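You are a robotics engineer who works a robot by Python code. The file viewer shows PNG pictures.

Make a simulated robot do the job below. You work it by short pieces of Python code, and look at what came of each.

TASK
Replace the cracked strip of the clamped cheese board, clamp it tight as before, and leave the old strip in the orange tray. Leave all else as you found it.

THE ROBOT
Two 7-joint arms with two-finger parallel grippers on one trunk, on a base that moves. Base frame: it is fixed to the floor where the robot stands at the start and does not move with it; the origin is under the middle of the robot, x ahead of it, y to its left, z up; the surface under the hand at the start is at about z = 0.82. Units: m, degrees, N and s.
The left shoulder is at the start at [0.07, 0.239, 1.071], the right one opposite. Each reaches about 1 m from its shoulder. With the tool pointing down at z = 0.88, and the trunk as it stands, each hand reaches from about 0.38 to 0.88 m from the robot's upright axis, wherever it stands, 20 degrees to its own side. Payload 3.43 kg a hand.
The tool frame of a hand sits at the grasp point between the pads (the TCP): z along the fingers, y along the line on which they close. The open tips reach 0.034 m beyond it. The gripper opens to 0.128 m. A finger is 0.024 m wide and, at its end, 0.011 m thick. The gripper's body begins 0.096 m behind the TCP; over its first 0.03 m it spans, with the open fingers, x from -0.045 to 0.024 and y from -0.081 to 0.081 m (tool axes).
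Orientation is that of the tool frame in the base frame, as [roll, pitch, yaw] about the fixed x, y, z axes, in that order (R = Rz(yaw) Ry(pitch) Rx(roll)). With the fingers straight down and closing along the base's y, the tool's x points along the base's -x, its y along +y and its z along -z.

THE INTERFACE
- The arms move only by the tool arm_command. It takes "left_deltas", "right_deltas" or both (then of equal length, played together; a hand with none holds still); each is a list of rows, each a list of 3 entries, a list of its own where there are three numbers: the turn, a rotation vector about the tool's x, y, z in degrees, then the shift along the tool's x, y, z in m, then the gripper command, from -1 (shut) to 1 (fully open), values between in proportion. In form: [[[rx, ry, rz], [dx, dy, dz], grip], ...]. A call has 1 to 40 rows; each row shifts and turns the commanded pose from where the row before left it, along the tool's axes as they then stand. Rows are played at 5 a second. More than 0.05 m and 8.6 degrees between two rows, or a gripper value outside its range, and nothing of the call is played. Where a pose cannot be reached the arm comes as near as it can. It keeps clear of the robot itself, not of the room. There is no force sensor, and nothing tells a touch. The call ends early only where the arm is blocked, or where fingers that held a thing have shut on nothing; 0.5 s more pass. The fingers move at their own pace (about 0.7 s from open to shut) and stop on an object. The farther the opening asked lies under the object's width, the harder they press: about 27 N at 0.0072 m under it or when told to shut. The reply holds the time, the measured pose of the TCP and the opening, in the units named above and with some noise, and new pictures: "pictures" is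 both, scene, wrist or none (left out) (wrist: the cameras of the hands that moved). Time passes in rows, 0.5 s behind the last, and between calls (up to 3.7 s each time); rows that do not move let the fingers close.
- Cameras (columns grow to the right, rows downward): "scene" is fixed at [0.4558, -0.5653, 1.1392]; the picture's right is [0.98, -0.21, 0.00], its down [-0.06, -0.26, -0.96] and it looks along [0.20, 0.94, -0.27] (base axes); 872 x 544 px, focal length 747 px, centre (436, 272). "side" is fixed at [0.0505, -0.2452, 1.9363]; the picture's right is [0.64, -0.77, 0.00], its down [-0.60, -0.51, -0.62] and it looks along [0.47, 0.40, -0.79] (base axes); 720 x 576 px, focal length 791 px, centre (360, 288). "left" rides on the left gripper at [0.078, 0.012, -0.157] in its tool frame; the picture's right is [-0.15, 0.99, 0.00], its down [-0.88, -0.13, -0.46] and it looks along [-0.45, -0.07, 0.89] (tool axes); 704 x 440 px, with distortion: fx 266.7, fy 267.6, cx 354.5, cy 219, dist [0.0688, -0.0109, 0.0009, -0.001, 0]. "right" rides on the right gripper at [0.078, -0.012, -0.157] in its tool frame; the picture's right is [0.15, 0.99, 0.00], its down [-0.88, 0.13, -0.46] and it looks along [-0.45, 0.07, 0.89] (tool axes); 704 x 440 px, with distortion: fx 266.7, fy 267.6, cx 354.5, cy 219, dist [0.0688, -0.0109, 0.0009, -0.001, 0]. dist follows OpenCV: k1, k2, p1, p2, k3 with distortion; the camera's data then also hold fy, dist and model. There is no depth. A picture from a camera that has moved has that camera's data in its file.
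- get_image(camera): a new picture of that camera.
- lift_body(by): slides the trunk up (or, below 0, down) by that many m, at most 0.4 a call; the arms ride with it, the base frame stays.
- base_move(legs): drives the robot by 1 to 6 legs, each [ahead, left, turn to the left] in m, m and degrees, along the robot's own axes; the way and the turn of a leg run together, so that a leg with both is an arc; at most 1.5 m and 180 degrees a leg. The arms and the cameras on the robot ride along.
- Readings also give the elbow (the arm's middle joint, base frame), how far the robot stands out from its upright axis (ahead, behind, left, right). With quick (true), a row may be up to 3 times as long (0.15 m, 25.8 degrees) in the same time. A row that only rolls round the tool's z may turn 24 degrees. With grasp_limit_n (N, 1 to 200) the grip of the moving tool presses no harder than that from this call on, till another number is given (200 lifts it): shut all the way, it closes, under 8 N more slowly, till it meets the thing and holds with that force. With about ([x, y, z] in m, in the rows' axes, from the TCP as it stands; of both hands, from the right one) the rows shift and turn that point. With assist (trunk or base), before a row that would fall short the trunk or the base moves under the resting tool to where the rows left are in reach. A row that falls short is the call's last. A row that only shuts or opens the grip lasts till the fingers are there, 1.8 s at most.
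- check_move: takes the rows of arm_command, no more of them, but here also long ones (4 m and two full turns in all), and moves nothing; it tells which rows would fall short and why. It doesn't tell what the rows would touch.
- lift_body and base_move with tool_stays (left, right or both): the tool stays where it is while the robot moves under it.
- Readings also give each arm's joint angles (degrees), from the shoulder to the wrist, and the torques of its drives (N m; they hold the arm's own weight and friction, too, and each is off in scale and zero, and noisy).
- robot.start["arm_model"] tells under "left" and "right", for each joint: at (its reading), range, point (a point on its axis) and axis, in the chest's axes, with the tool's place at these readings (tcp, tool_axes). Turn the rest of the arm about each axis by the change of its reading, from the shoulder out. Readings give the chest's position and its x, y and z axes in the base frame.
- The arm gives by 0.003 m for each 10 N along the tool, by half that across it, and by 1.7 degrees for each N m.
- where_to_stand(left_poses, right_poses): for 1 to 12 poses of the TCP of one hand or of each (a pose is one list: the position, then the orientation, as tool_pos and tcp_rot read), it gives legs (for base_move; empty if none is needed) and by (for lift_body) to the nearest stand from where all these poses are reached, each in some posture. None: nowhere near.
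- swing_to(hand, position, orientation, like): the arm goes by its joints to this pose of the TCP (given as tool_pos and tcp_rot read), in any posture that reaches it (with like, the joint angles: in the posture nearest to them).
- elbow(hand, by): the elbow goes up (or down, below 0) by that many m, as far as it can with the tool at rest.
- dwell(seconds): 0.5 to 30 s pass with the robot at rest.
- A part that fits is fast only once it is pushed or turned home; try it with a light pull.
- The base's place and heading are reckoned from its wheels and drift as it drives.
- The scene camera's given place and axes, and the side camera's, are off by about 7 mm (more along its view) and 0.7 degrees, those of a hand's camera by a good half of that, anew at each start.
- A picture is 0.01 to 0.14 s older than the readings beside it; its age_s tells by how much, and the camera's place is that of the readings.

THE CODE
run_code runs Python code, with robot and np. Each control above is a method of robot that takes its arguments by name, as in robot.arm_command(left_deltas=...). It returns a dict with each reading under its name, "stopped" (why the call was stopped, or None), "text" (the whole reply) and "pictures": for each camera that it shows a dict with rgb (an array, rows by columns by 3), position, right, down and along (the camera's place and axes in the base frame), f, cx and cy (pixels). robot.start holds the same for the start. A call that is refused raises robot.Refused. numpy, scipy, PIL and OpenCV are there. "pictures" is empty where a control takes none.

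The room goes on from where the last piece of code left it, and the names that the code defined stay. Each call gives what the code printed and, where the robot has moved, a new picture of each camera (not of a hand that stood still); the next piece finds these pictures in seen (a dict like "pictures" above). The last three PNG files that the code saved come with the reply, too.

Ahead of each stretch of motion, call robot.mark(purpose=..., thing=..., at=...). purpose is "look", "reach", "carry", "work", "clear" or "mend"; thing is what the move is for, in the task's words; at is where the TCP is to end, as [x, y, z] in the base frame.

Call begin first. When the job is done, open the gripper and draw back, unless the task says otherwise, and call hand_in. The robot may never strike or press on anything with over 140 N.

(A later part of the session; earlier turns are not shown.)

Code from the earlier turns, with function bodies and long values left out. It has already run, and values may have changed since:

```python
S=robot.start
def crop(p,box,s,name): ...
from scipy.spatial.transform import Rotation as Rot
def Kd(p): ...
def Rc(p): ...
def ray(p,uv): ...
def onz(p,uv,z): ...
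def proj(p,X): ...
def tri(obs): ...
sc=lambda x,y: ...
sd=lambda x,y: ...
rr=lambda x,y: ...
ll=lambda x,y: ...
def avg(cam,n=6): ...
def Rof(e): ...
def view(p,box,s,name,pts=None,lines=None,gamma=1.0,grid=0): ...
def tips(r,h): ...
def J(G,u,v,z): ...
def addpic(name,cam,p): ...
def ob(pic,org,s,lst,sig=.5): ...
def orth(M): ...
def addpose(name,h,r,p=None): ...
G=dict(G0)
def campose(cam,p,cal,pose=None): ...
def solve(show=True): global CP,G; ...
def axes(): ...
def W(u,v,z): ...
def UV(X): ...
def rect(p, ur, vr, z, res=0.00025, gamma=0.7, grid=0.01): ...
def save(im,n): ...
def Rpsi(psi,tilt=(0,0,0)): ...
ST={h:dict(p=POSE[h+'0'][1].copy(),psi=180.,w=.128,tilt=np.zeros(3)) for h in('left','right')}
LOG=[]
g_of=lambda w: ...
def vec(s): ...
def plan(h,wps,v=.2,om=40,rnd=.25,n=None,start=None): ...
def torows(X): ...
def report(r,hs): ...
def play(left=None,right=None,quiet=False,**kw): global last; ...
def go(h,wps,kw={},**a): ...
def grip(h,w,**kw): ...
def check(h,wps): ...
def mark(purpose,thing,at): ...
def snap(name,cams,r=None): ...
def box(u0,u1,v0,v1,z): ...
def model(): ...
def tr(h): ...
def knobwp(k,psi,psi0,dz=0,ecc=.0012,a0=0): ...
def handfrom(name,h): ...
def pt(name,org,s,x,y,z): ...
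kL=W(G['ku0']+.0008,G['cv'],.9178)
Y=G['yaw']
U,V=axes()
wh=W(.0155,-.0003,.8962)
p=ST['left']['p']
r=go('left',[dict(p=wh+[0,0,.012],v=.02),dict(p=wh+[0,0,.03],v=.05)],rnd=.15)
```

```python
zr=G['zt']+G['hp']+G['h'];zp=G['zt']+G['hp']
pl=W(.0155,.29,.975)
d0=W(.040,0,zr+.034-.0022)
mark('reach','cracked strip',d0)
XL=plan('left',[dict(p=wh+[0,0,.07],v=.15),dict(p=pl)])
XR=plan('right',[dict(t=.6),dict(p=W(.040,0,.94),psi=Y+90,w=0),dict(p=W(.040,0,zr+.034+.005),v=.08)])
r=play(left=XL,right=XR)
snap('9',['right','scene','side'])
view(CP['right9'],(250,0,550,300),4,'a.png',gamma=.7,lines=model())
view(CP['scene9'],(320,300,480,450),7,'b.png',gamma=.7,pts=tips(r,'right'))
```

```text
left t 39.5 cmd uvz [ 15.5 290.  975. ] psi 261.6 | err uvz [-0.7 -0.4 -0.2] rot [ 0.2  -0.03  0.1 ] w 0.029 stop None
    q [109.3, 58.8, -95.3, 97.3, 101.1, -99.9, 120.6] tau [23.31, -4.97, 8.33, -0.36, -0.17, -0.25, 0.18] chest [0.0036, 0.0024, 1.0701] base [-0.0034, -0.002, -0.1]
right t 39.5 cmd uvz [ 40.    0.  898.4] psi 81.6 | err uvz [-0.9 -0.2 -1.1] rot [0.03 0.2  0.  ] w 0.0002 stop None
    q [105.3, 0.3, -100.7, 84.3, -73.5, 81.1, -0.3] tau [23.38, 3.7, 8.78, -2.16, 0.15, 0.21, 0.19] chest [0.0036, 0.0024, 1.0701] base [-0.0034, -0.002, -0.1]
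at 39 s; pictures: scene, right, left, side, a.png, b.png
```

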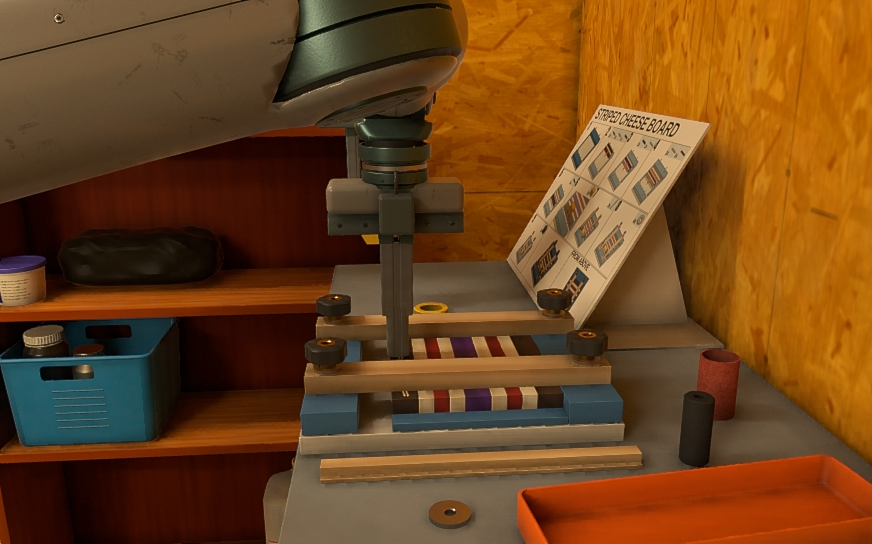

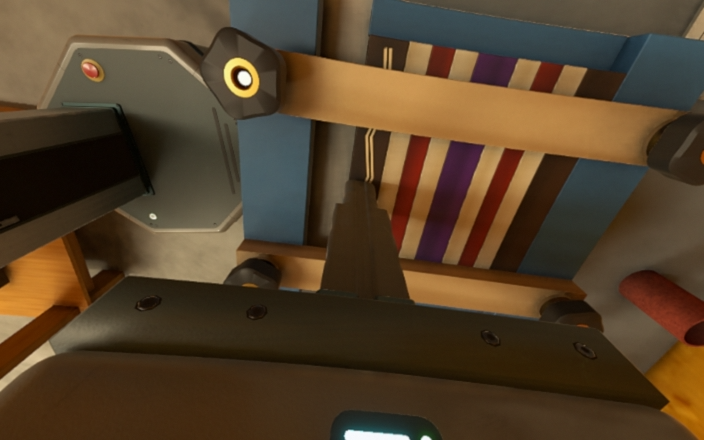

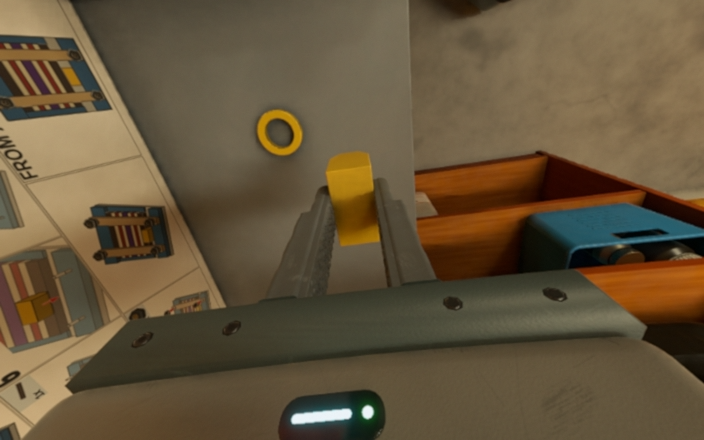

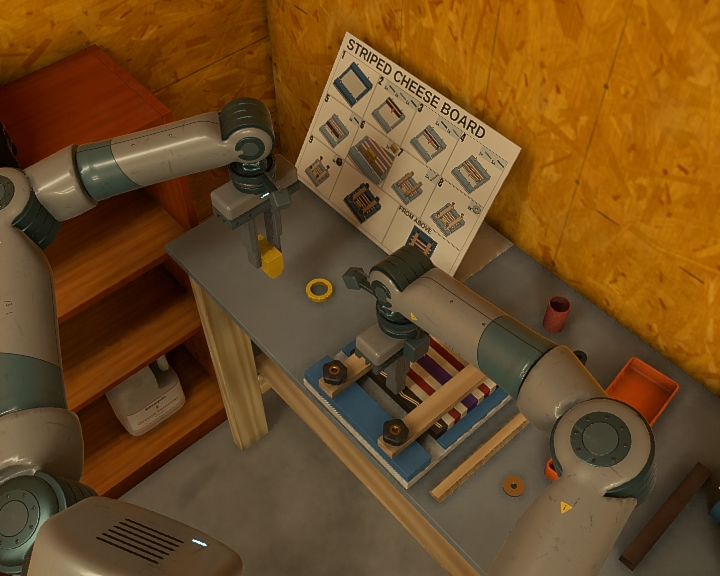

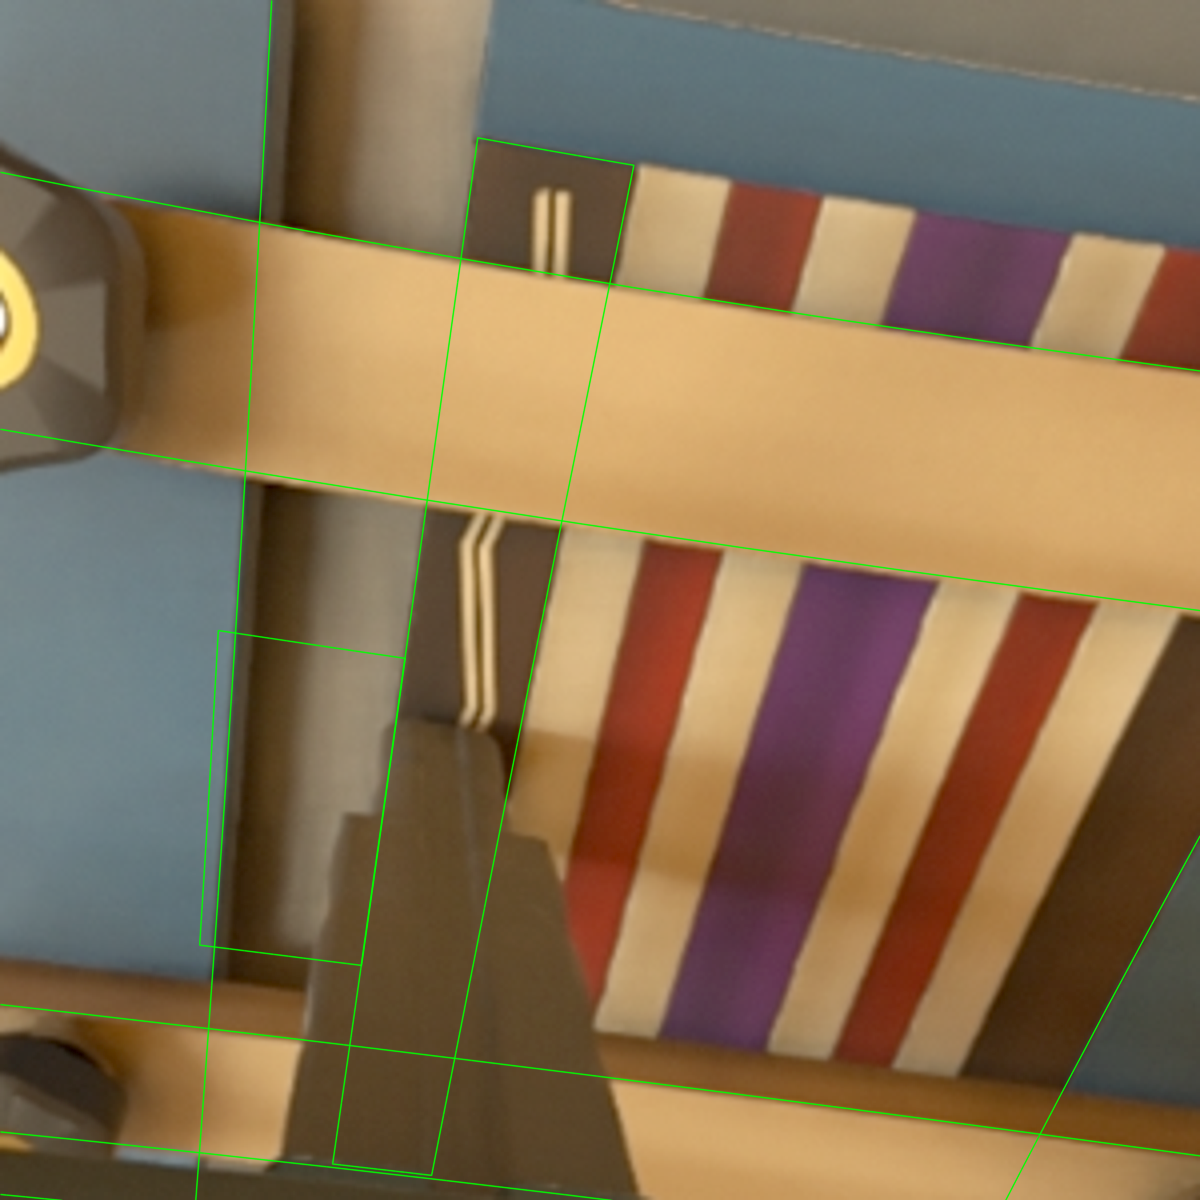

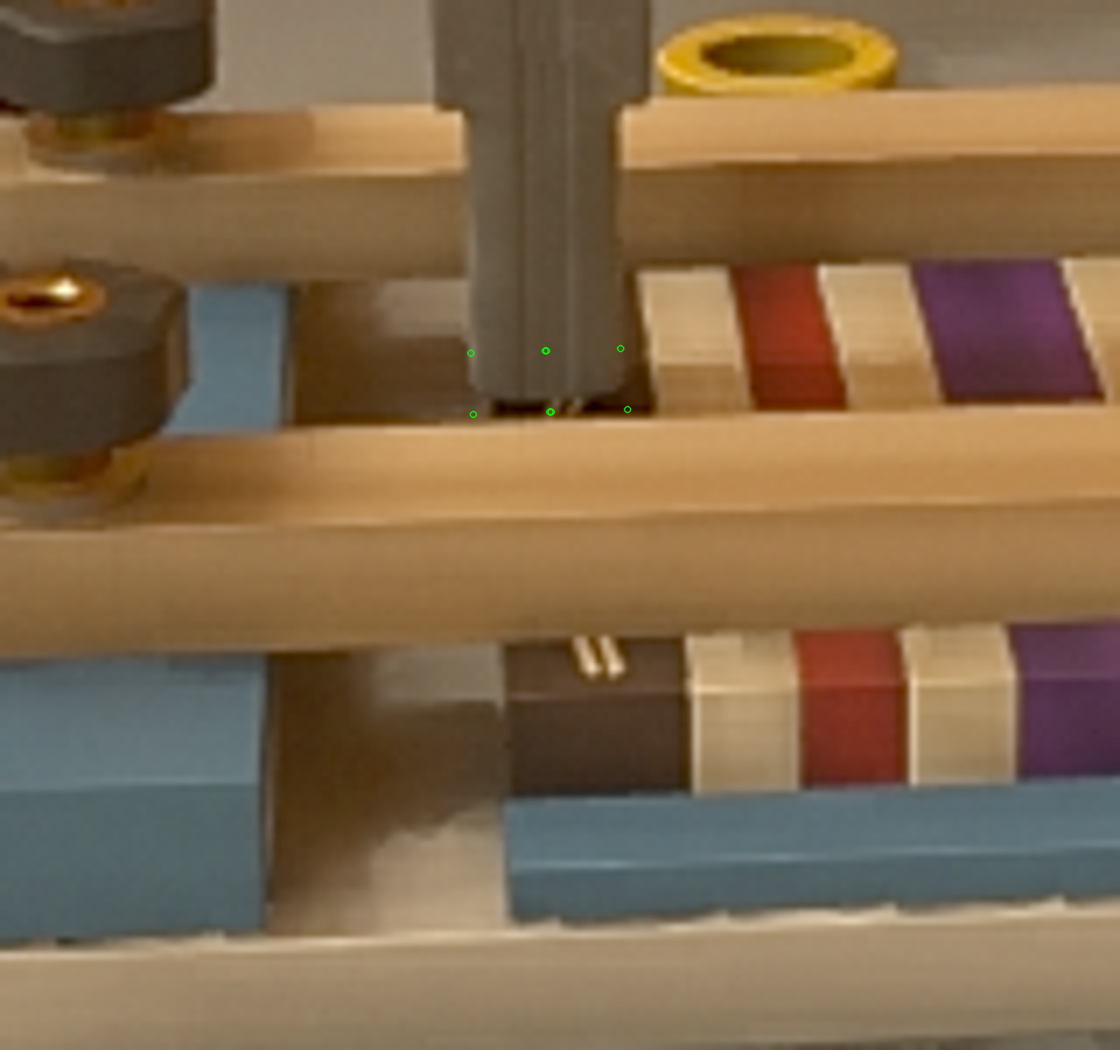

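```python
mark('work','cracked strip',W(.0125,0,.891))
r=go('right',[dict(p=W(.0405,0,.8907))],v=.015,rnd=.1)
AM=S['arm_model']
def jac(r,h):
    m=AM[h];dq=np.radians(np.array(r[h+'_joint angles'])-m['at'])
    R=np.eye(3);t=np.zeros(3);ax=[];pt_=[]
    for i in range(7):
        a=np.array(m['axis'][i]);p=np.array(m['point'][i]);ax.append(R@a);pt_.append(R@p+t)
        Ri=Rot.from_rotvec(a*dq[i]).as_matrix();t=t+R@(p-Ri@p);R=R@Ri
    tcp=R@np.array(m['tcp'])+t+[0,0,-.03]
    return np.array([np.cross(a,tcp-p) for a,p in zip(ax,pt_)])
def force(r,r0,h):
    w=np.array([1,1,1,1.5,4,4,4.]);d=np.array(r[h+'_joint torques'])-r0[h+'_joint torques']
    f=np.linalg.lstsq(jac(r,h)*w[:,None],d*w,rcond=None)[0];return np.array([f@U,f@V,f[2]]).round(1)
r_free=LOG[-2][1]
print('force by hand',force(r,r_free,'right'))
```

```text
right t 40.5 cmd uvz [ 40.5   0.  890.7] psi 81.6 | err uvz [-0.7  0.6  2.9] rot [0.11 0.08 0.  ] w 0.0002 stop None
    q [104.9, 0.4, -101.0, 84.5, -74.0, 80.7, -0.2] tau [20.57, 3.43, 6.34, -1.25, 0.36, 0.42, 0.23] chest [0.0037, 0.0009, 1.0727] base [-0.0034, -0.002, -0.1]
force by hand [-0.7 -0.9 -5.7]
at 40 s; pictures: scene, right, side
```

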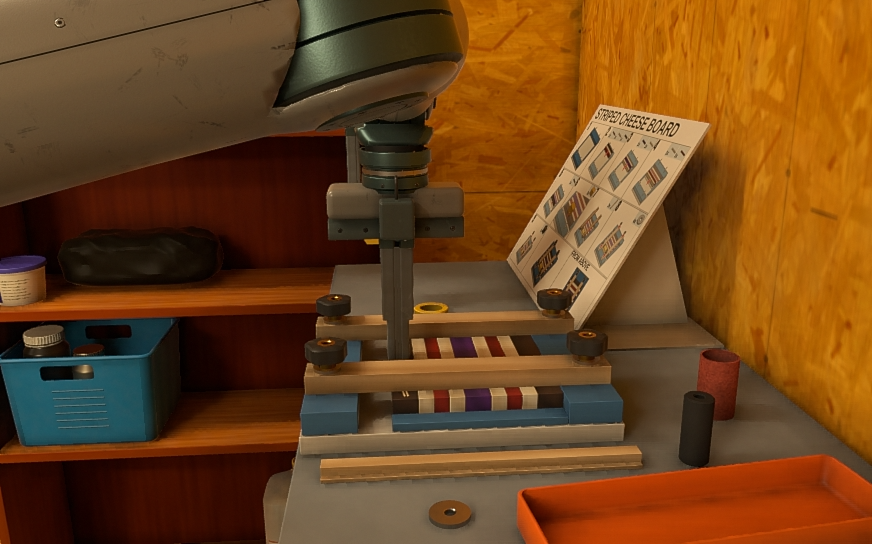

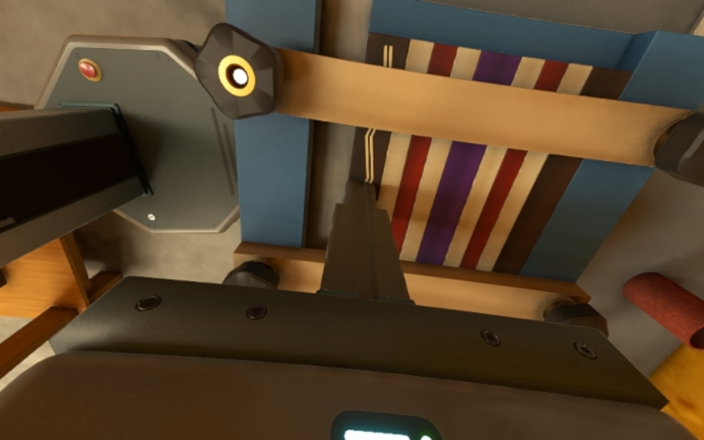

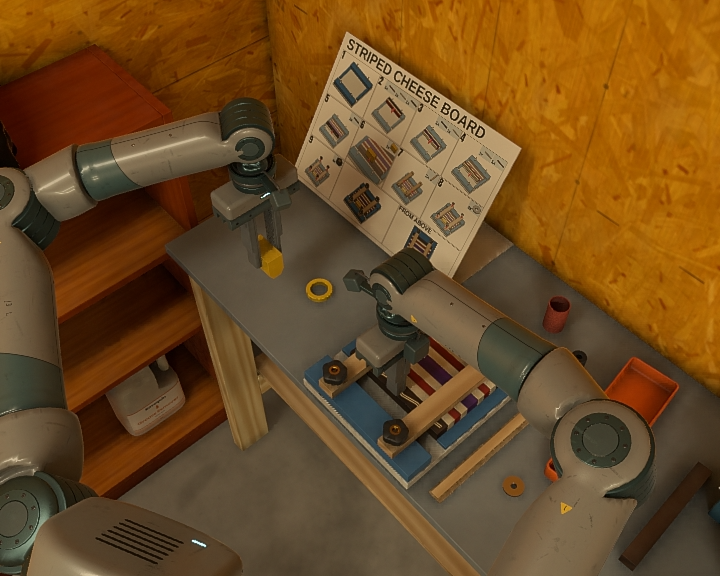

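```python
r=go('right',[dict(p=W(.029,0,.8907))],v=.02,rnd=.1)
print('force by hand',force(r,r_free,'right'))
snap('10',['right','scene','side'])
view(CP['right10'],(250,0,550,300),4,'a.png',gamma=.7,lines=model())
view(CP['scene10'],(320,300,480,450),7,'b.png',gamma=.7)
```

```text
right t 41.6 cmd uvz [ 29.   -0.  890.7] psi 81.6 | err uvz [ 1.3 -1.5  4.7] rot [-0.04 -0.3   0.1 ] w 0.0002 stop None
    q [105.3, 0.4, -100.9, 86.4, -74.2, 80.4, 1.7] tau [18.32, 0.33, 6.41, -0.41, 1.4, -0.06, 0.26] chest [0.004, 0.0007, 1.0726] base [-0.0033, -0.002, -0.1]
force by hand [-4.4  1.  -8.7]
at 42 s; pictures: scene, right, side, a.png, b.png
```

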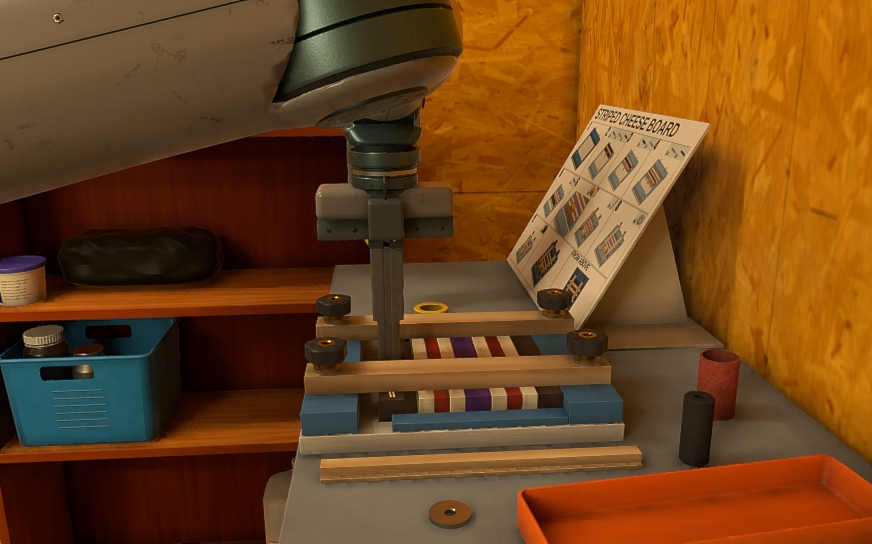

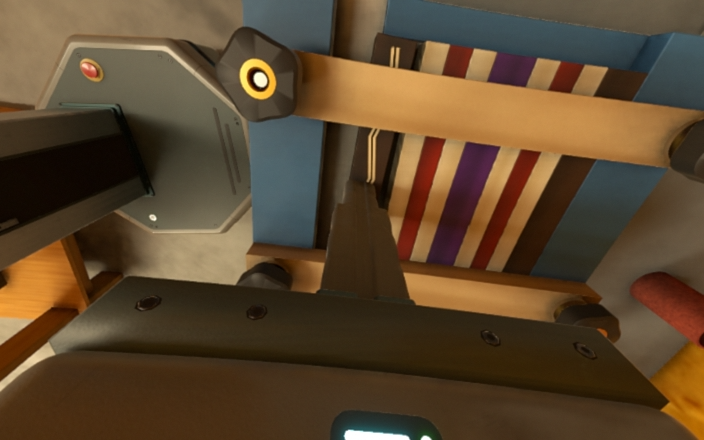

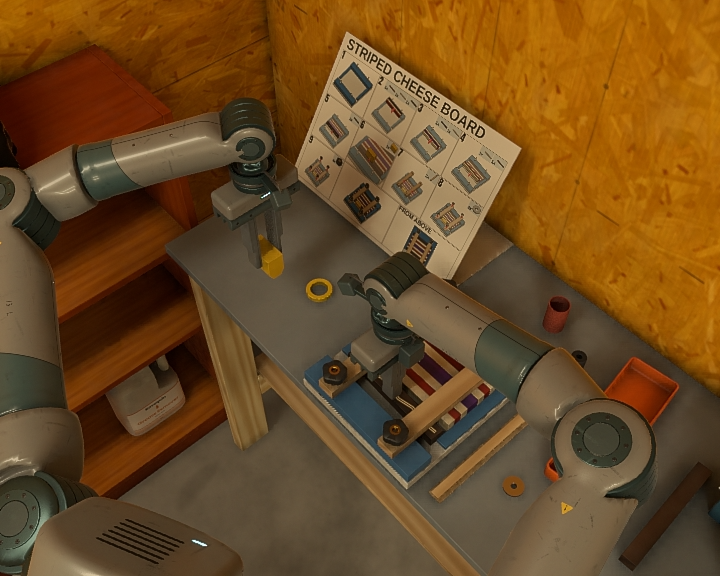

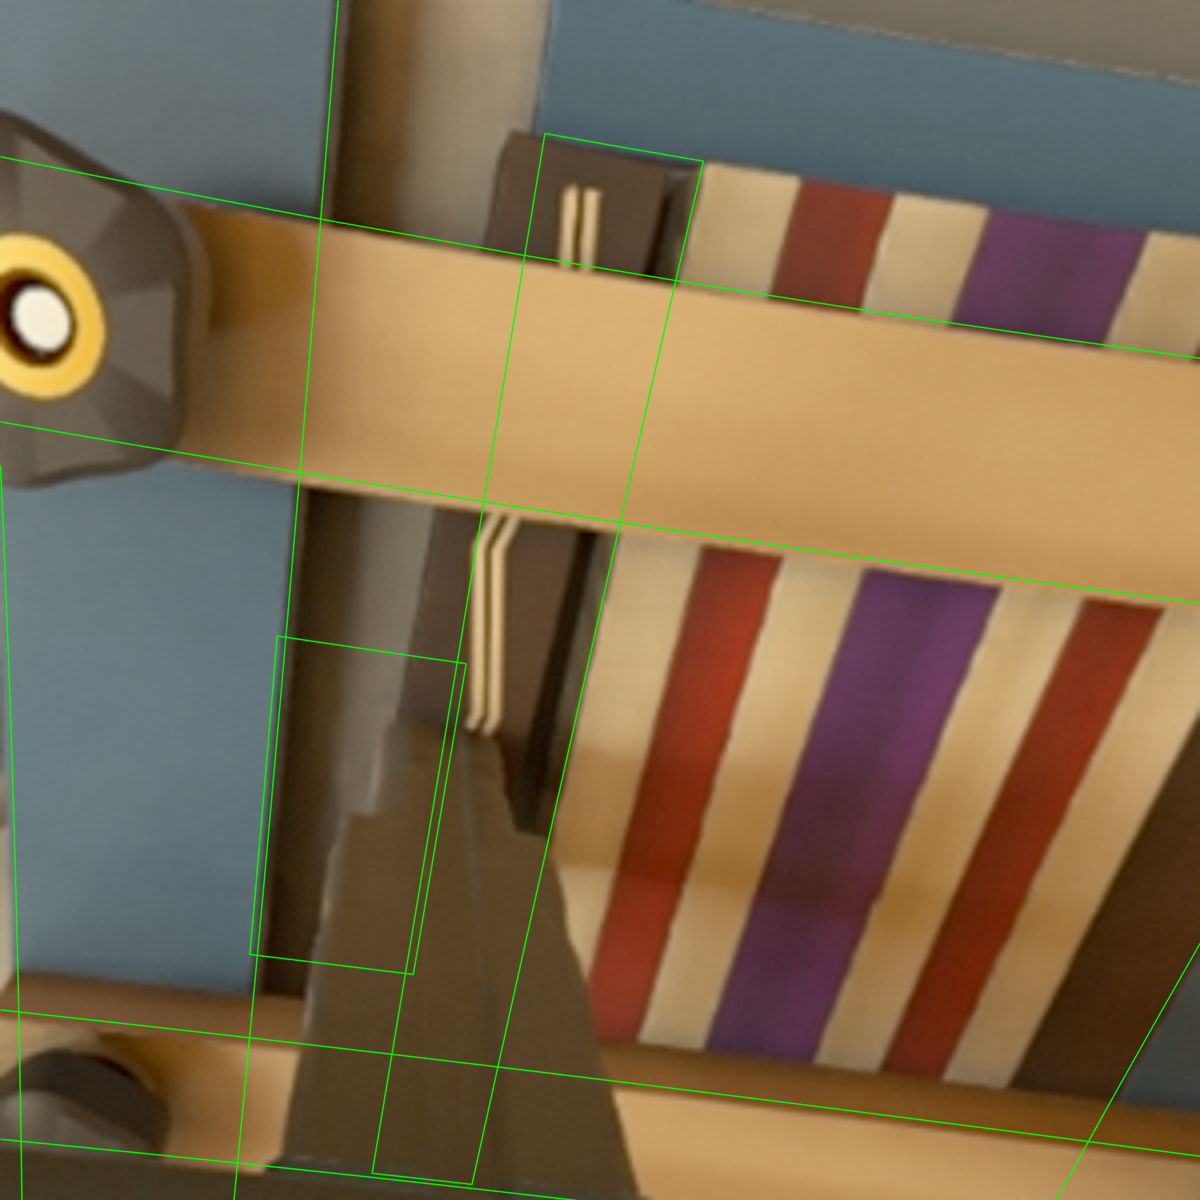

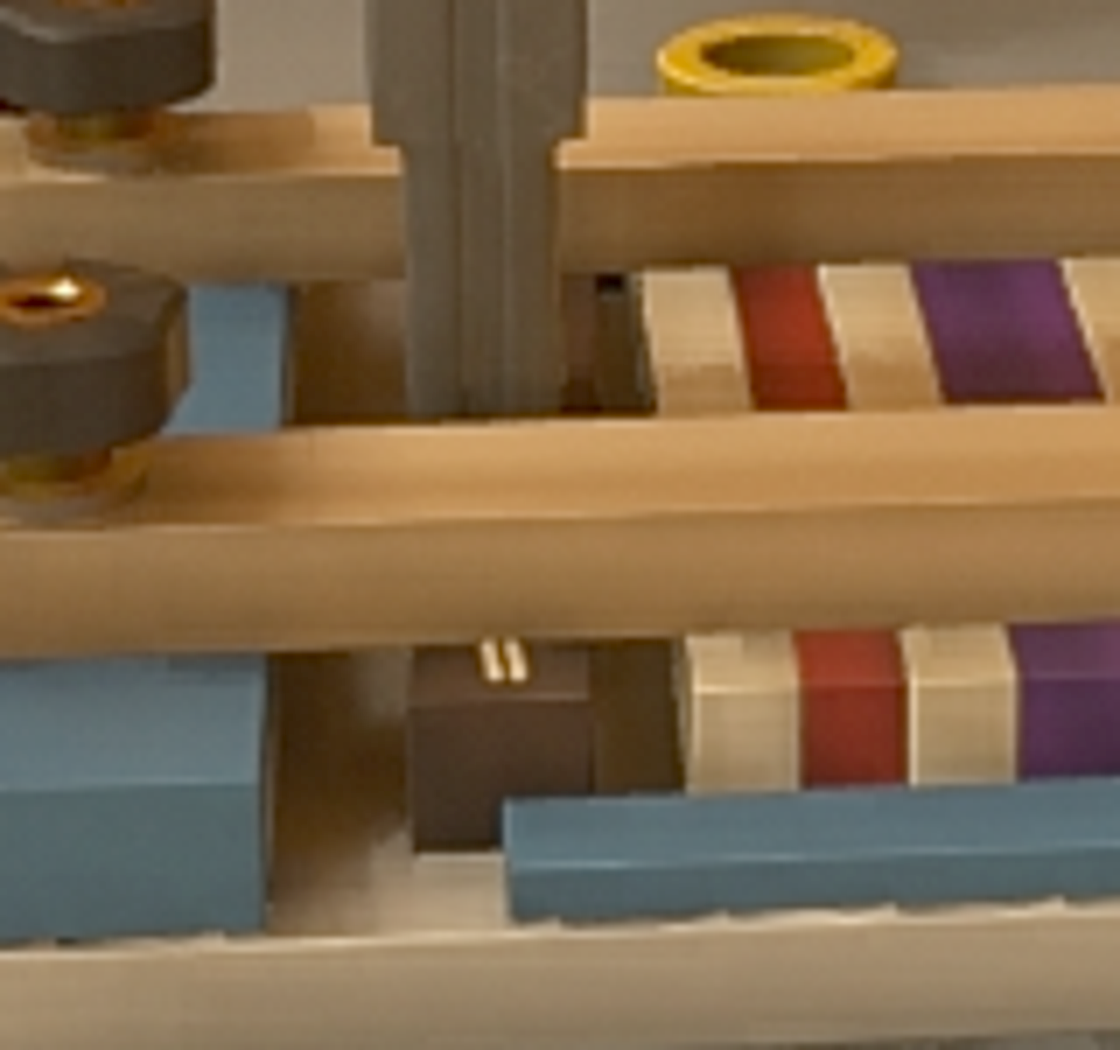

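```python
r=go('right',[dict(p=W(.0098,0.0005,.891),psi=Y+92)],v=.025,rnd=.1)
print('force by hand',force(r,r_free,'right'))
snap('11',['right','scene','side'])
save(rect(CP['right11'],(-.02,.08),(-.06,.13),zr,.00015,.55),'a.png')
view(CP['scene11'],(320,300,480,450),5,'b.png',gamma=.7)
```

```text
right t 42.9 cmd uvz [  9.8   0.5 891. ] psi 83.6 | err uvz [-0.1 -1.7  2.8] rot [-0.03 -0.3  -0.3 ] w 0.0002 stop None
    q [106.4, 0.3, -101.3, 89.6, -73.7, 79.3, 2.9] tau [18.78, 0.44, 6.47, -0.64, 1.27, -0.02, 0.2] chest [0.0048, 0.0014, 1.07] base [-0.0034, -0.002, -0.1]
force by hand [-3.9  0.8 -8.2]
at 43 s; pictures: scene, right, side, a.png, b.png
```

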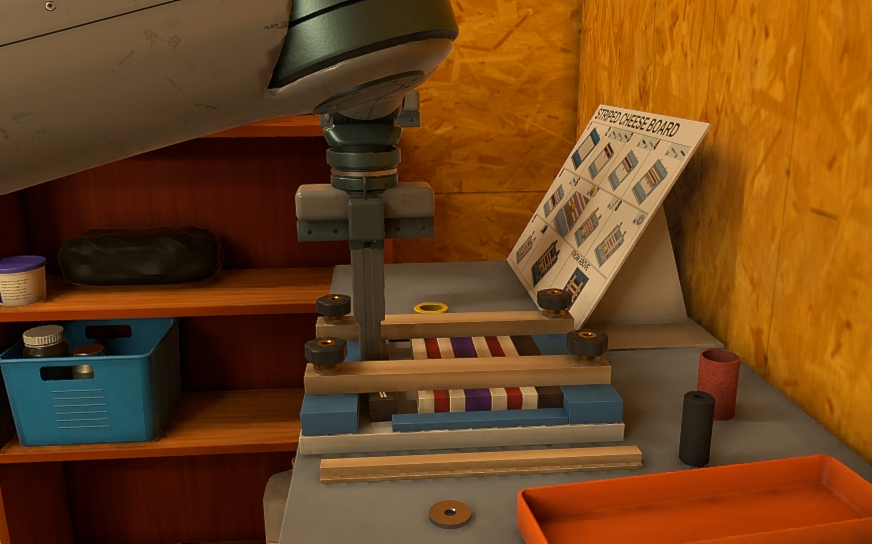

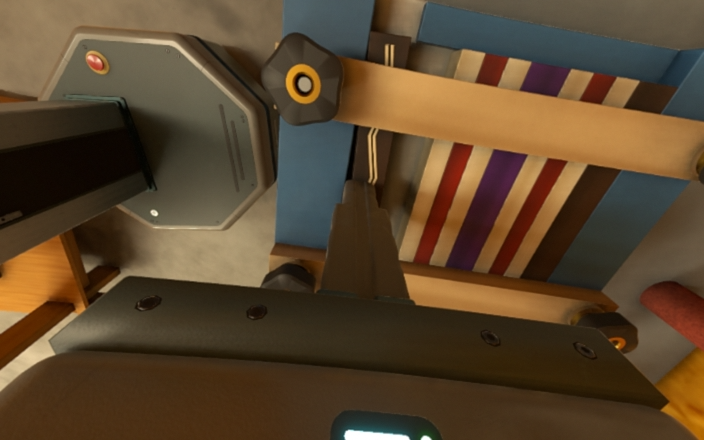

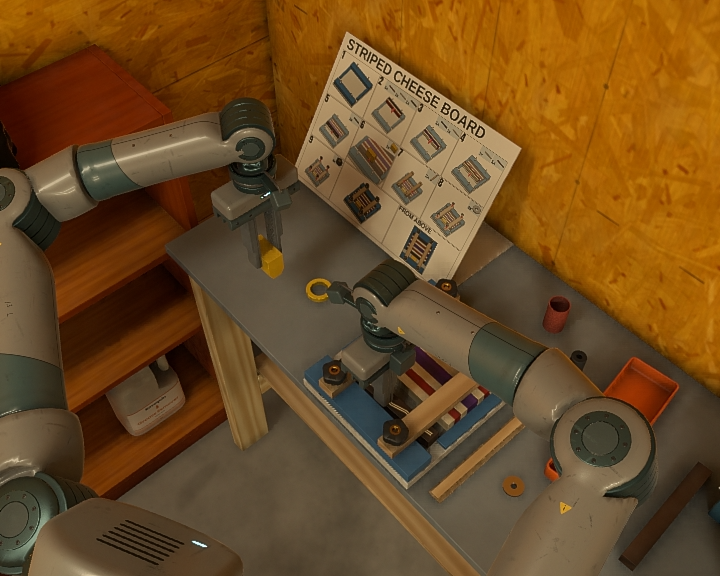

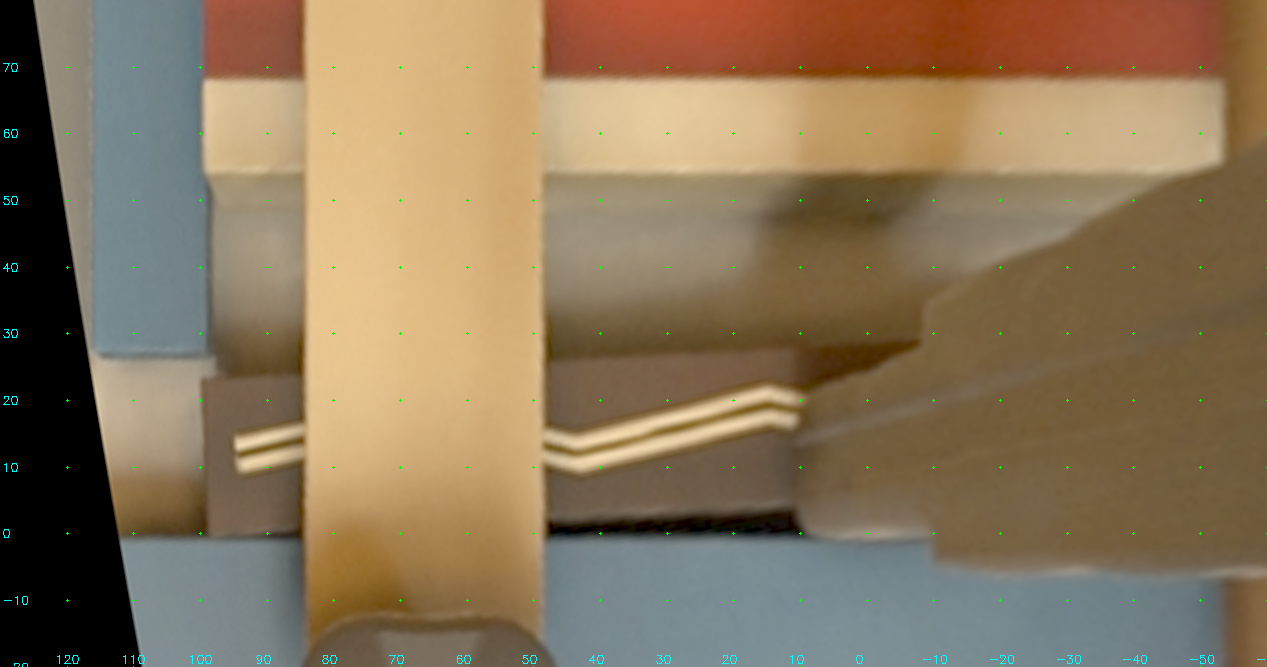

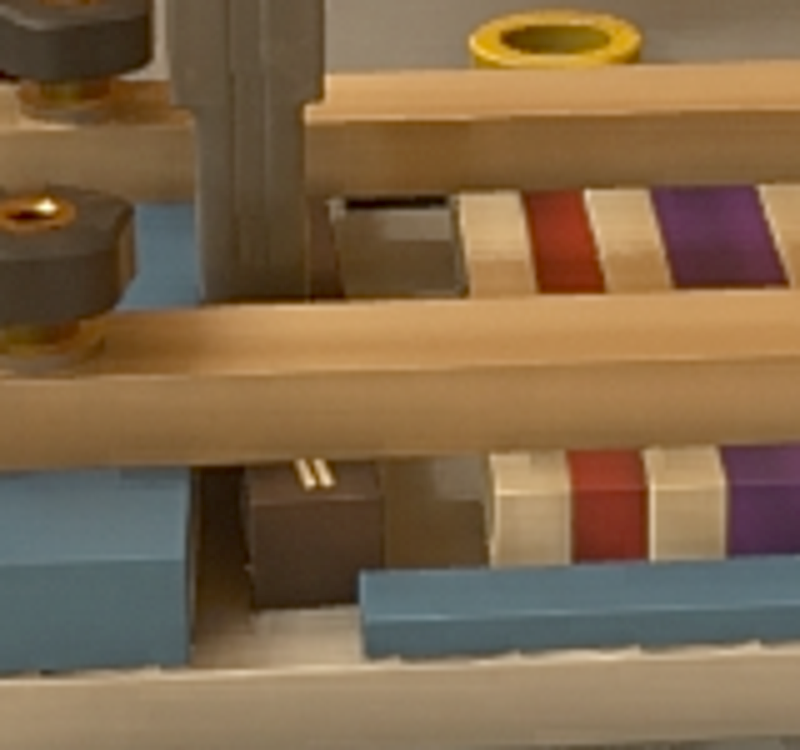

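```python
r=go('right',[dict(p=W(.0068,0.0005,.8913),psi=Y+89.5,tilt=V*2)],v=.01,om=8,rnd=.1)
print('force by hand',force(r,r_free,'right'))
snap('12',['right','scene','side'])
save(rect(CP['right12'],(-.02,.08),(-.06,.13),zr,.00015,.55),'a.png')
view(CP['scene12'],(320,300,480,450),5,'b.png',gamma=.7)
```

```text
right t 44.1 cmd uvz [  6.8   0.5 891.3] psi 81.1 | err uvz [-1.4 -0.7  3.4] rot [ 0.05 -0.41  0.  ] w 0.0002 stop None
    q [106.1, 0.4, -100.9, 89.1, -72.2, 79.6, 4.4] tau [19.22, 1.43, 8.06, -1.1, 1.45, 0.14, 0.22] chest [0.0052, 0.0016, 1.07] base [-0.0034, -0.002, -0.1]
force by hand [-4.4  0.2 -5.2]
at 44 s; pictures: scene, right, side, a.png, b.png
```

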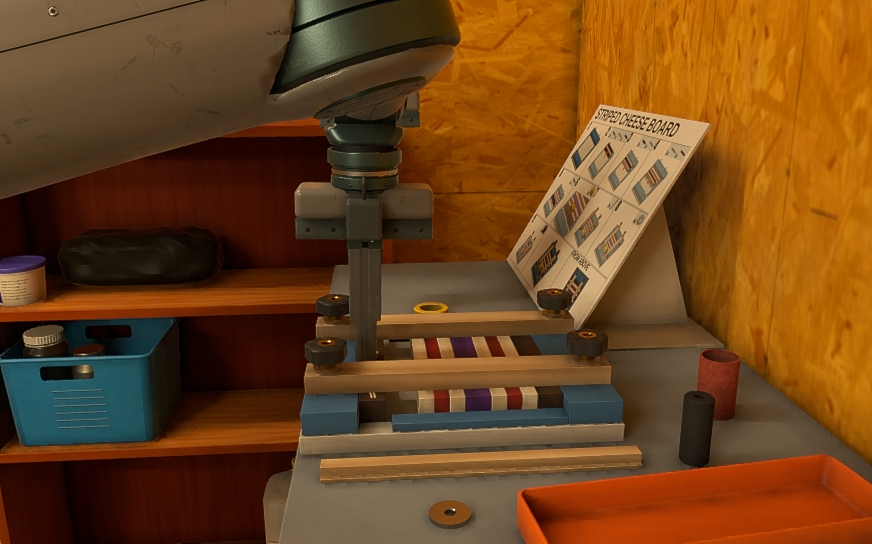

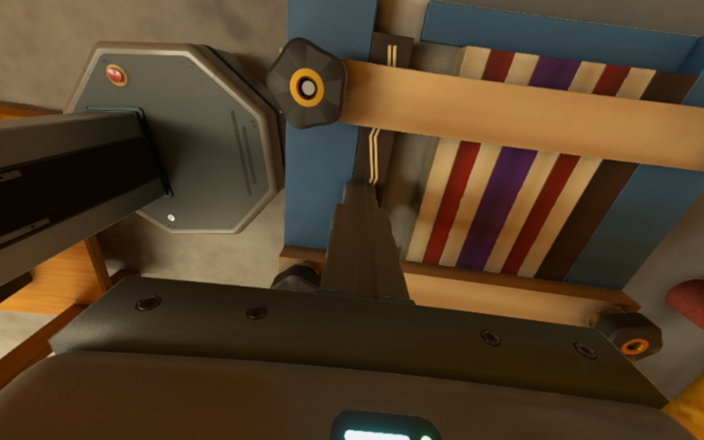

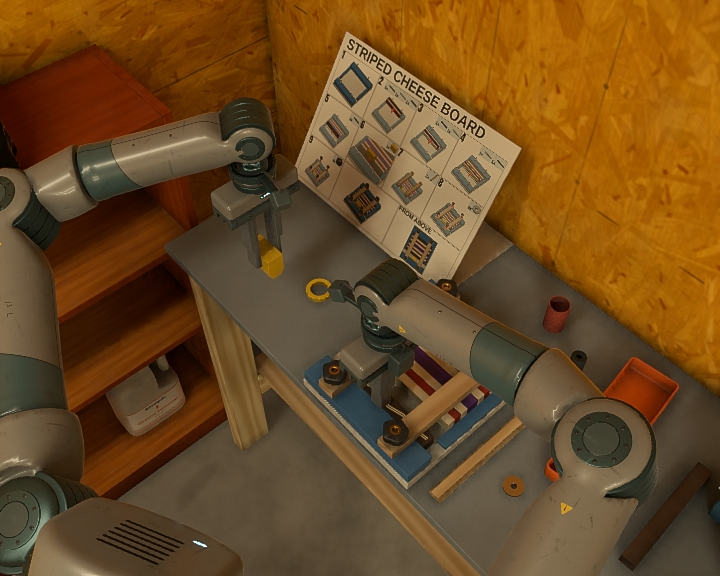

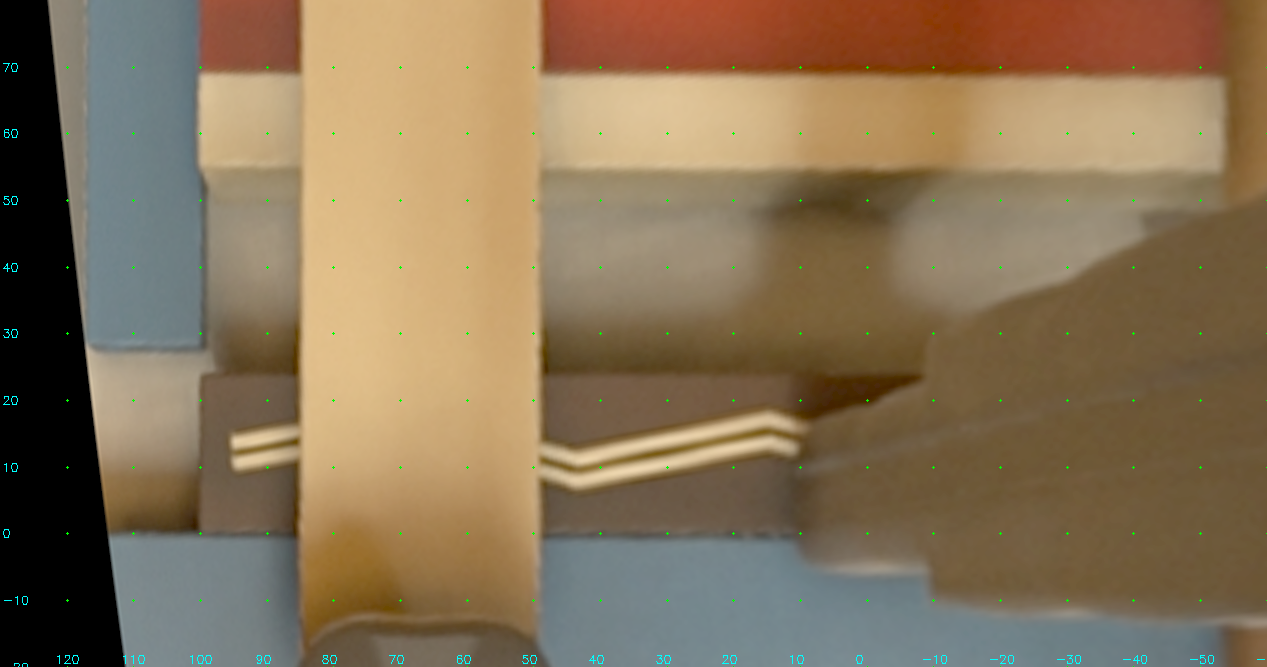

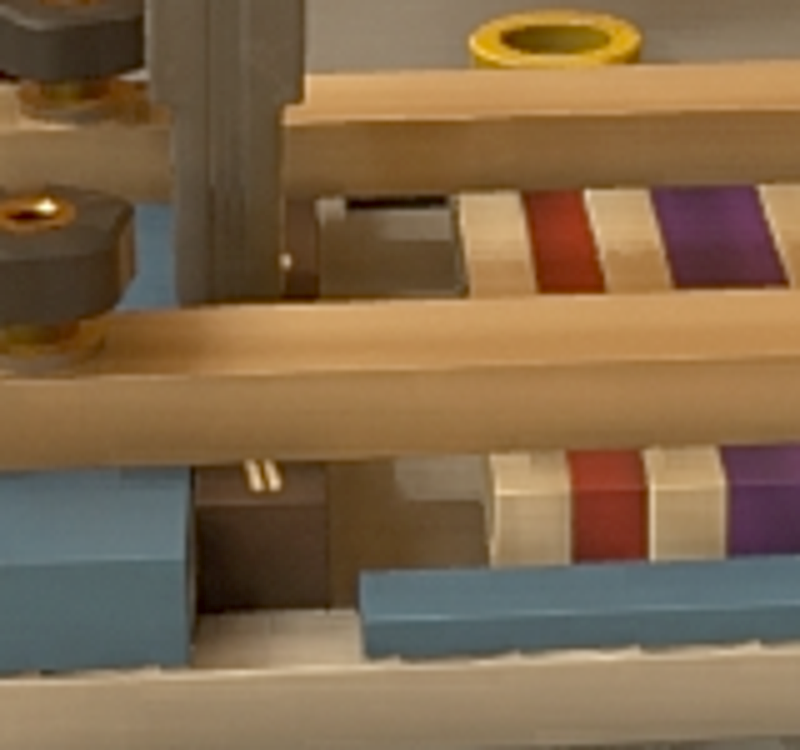

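```python
mark('work','cracked strip',W(.0085,-.0365,.8913))
r=go('right',[dict(p=W(.0082,-.003,.8913)),dict(p=W(.0085,-.0365,.8913))],v=.03,rnd=.1)
print('force by hand',force(r,r_free,'right'))
snap('13',['right','scene','side'])
save(rect(CP['right13'],(-.02,.08),(-.06,.13),zr,.00015,.55),'a.png')
view(CP['scene13'],(300,340,460,500),6,'b.png',gamma=.7)
save(rect(CP['side13'],(-.05,.08),(-.2,-.05),zr,.00015,.55),'c.png')
```

```text
right t 45.9 cmd uvz [  8.5 -36.5 891.3] psi 81.1 | err uvz [-2.4  0.5  3.8] rot [ 0.28 -0.25  0.1 ] w 0.0002 stop None
    q [106.3, 5.3, -101.0, 94.9, -72.8, 79.0, 5.0] tau [18.38, 3.31, 4.29, -0.52, 0.76, 1.01, 0.26] chest [0.0048, 0.0017, 1.07] base [-0.0034, -0.002, -0.1]
force by hand [-2.  -3.2 -9.8]
at 46 s; pictures: scene, right, side, a.png, b.png, c.png
```

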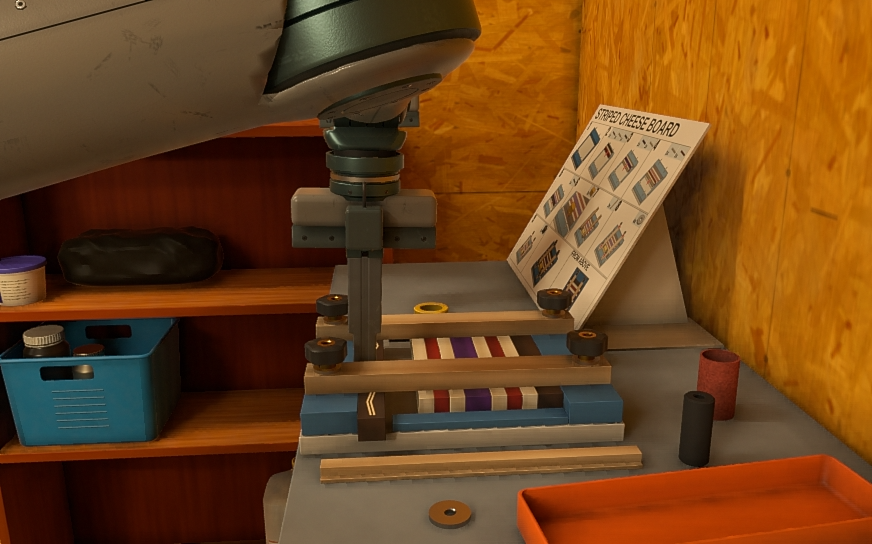

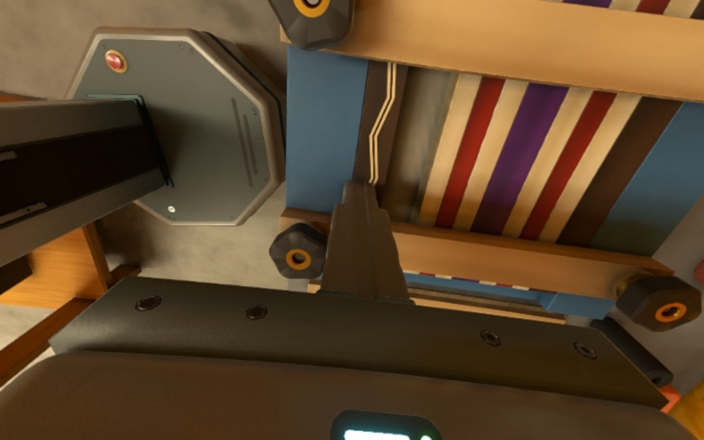

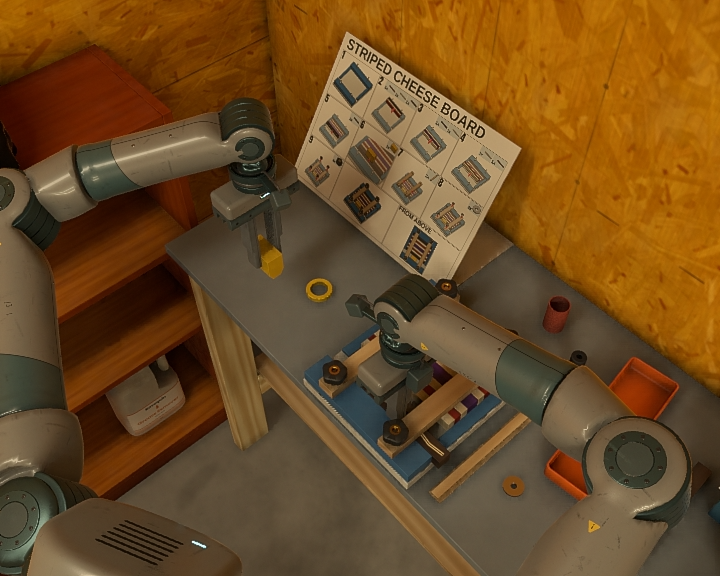

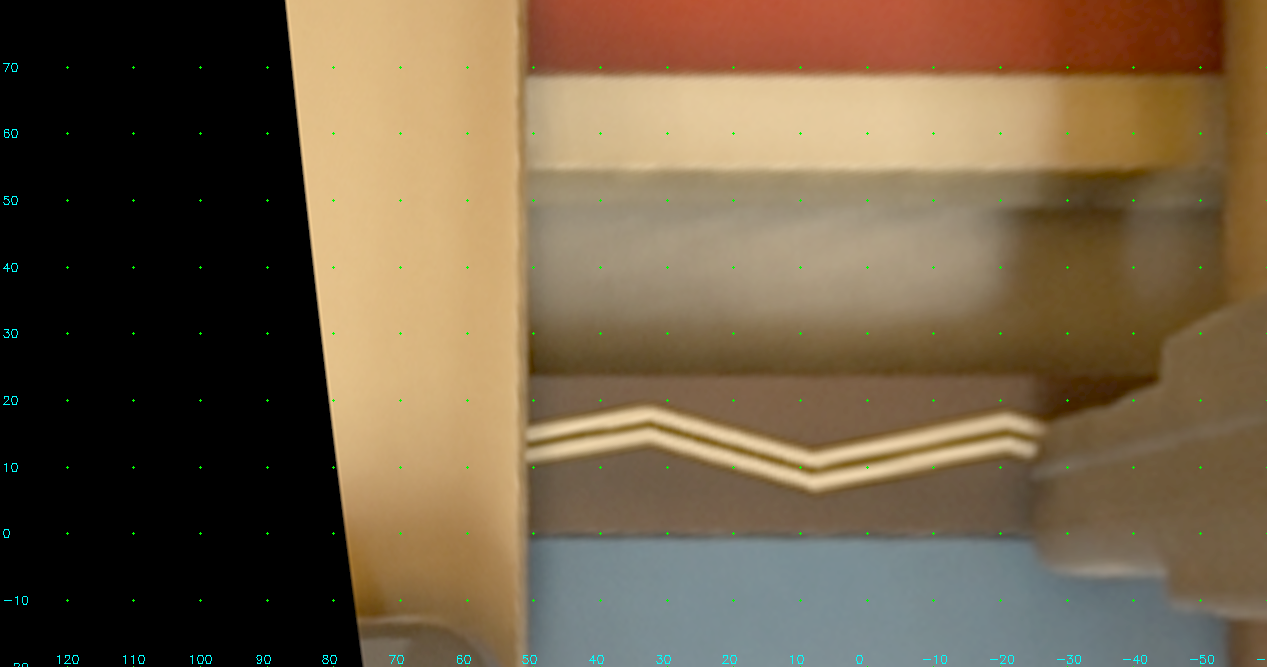

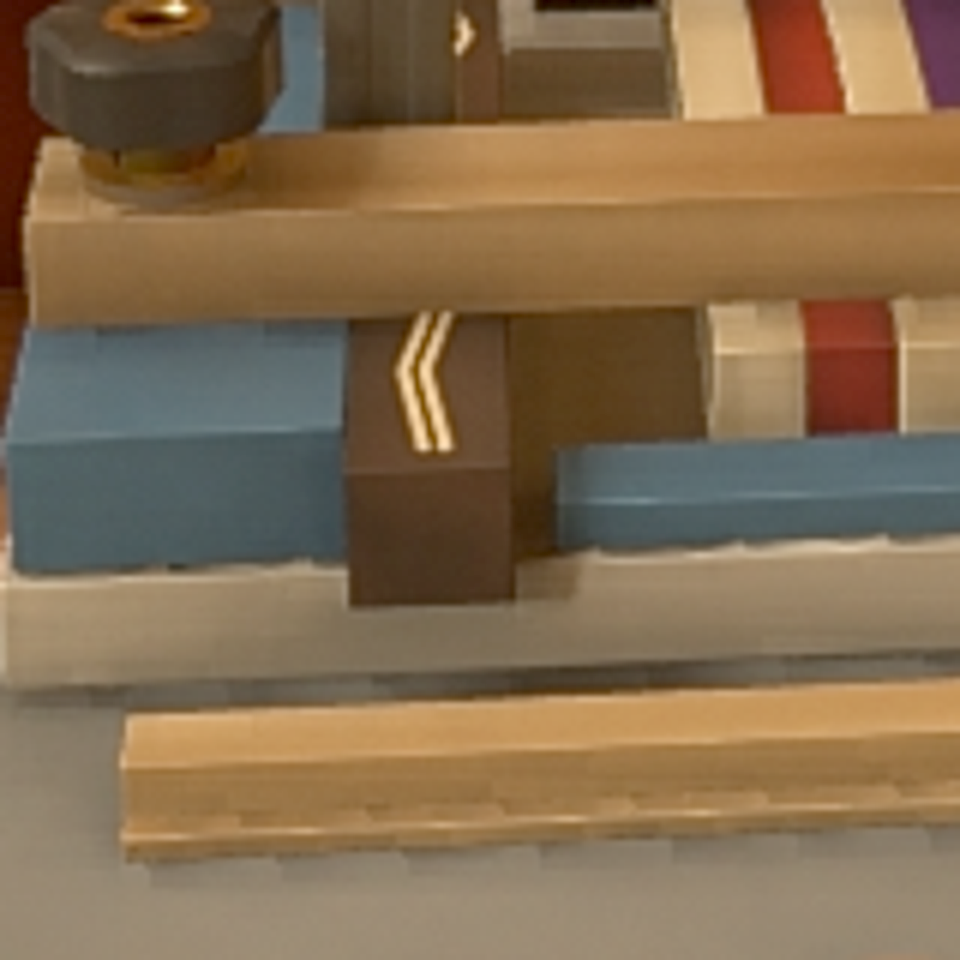

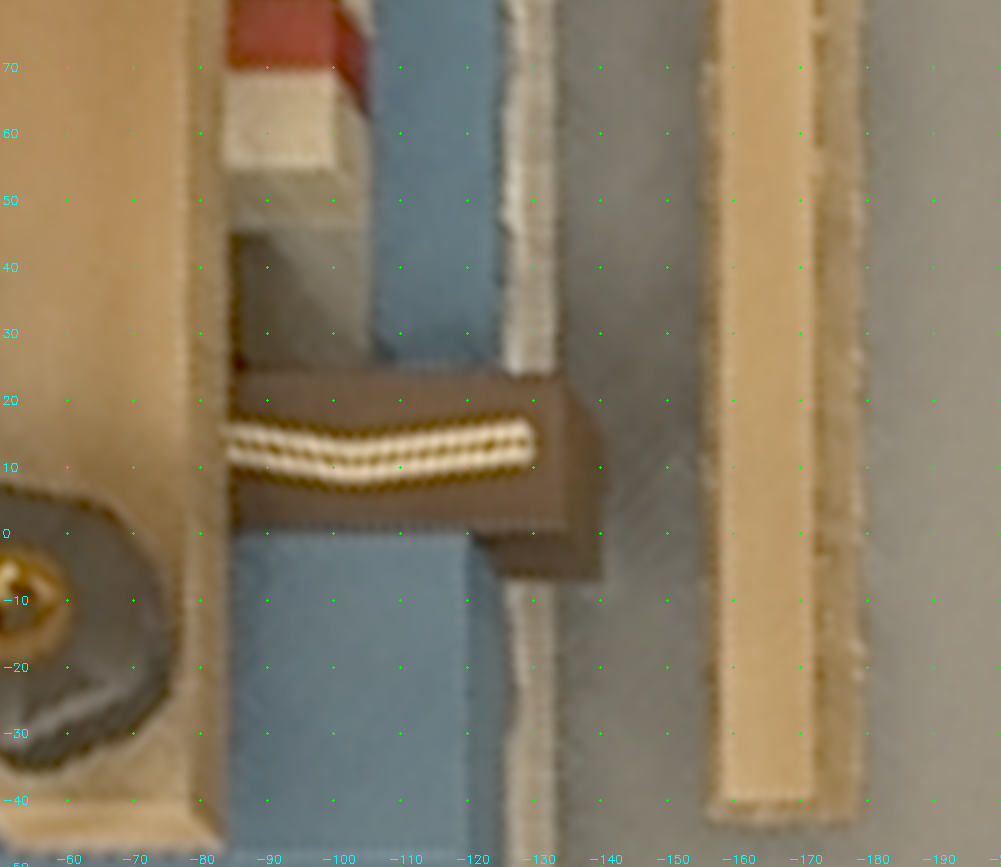

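```python
def T(*o):
    X,e=tri([(CP[n],(org[0]+x/s,org[1]+y/s)) for n,org,s,x,y in o]);return (UV(X)*1000).round(1),e
print(T(('scene13',(300,340),6,126,716),('right4',(130,0),4,908,266)))
print(T(('scene13',(300,340),6,121,768),('right4',(130,0),4,908,178)))
print(T(('scene13',(300,340),6,123,861),('right4',(130,0),4,904,152)))
view(CP['side9'],(530,340,720,576),5,'a.png',gamma=.6)
view(CP['right5'],(200,160,420,320),6,'b.png',gamma=.6)
view(CP['side0'],(530,340,720,576),5,'c.png',gamma=.6)
```

```text
(array([ -29.8, -151.2,  832.3]), [array([ 0.5, -0. ]), array([ 0.5, -0.1])])
(array([ -29.9, -164.8,  832.1]), [array([ 0.1, -0. ]), array([ 0.1, -0. ])])
(array([ -29.5, -169.9,  821. ]), [array([ 0.4, -0. ]), array([ 0.4, -0.1])])
at 46 s; pictures: a.png, b.png, c.png
```

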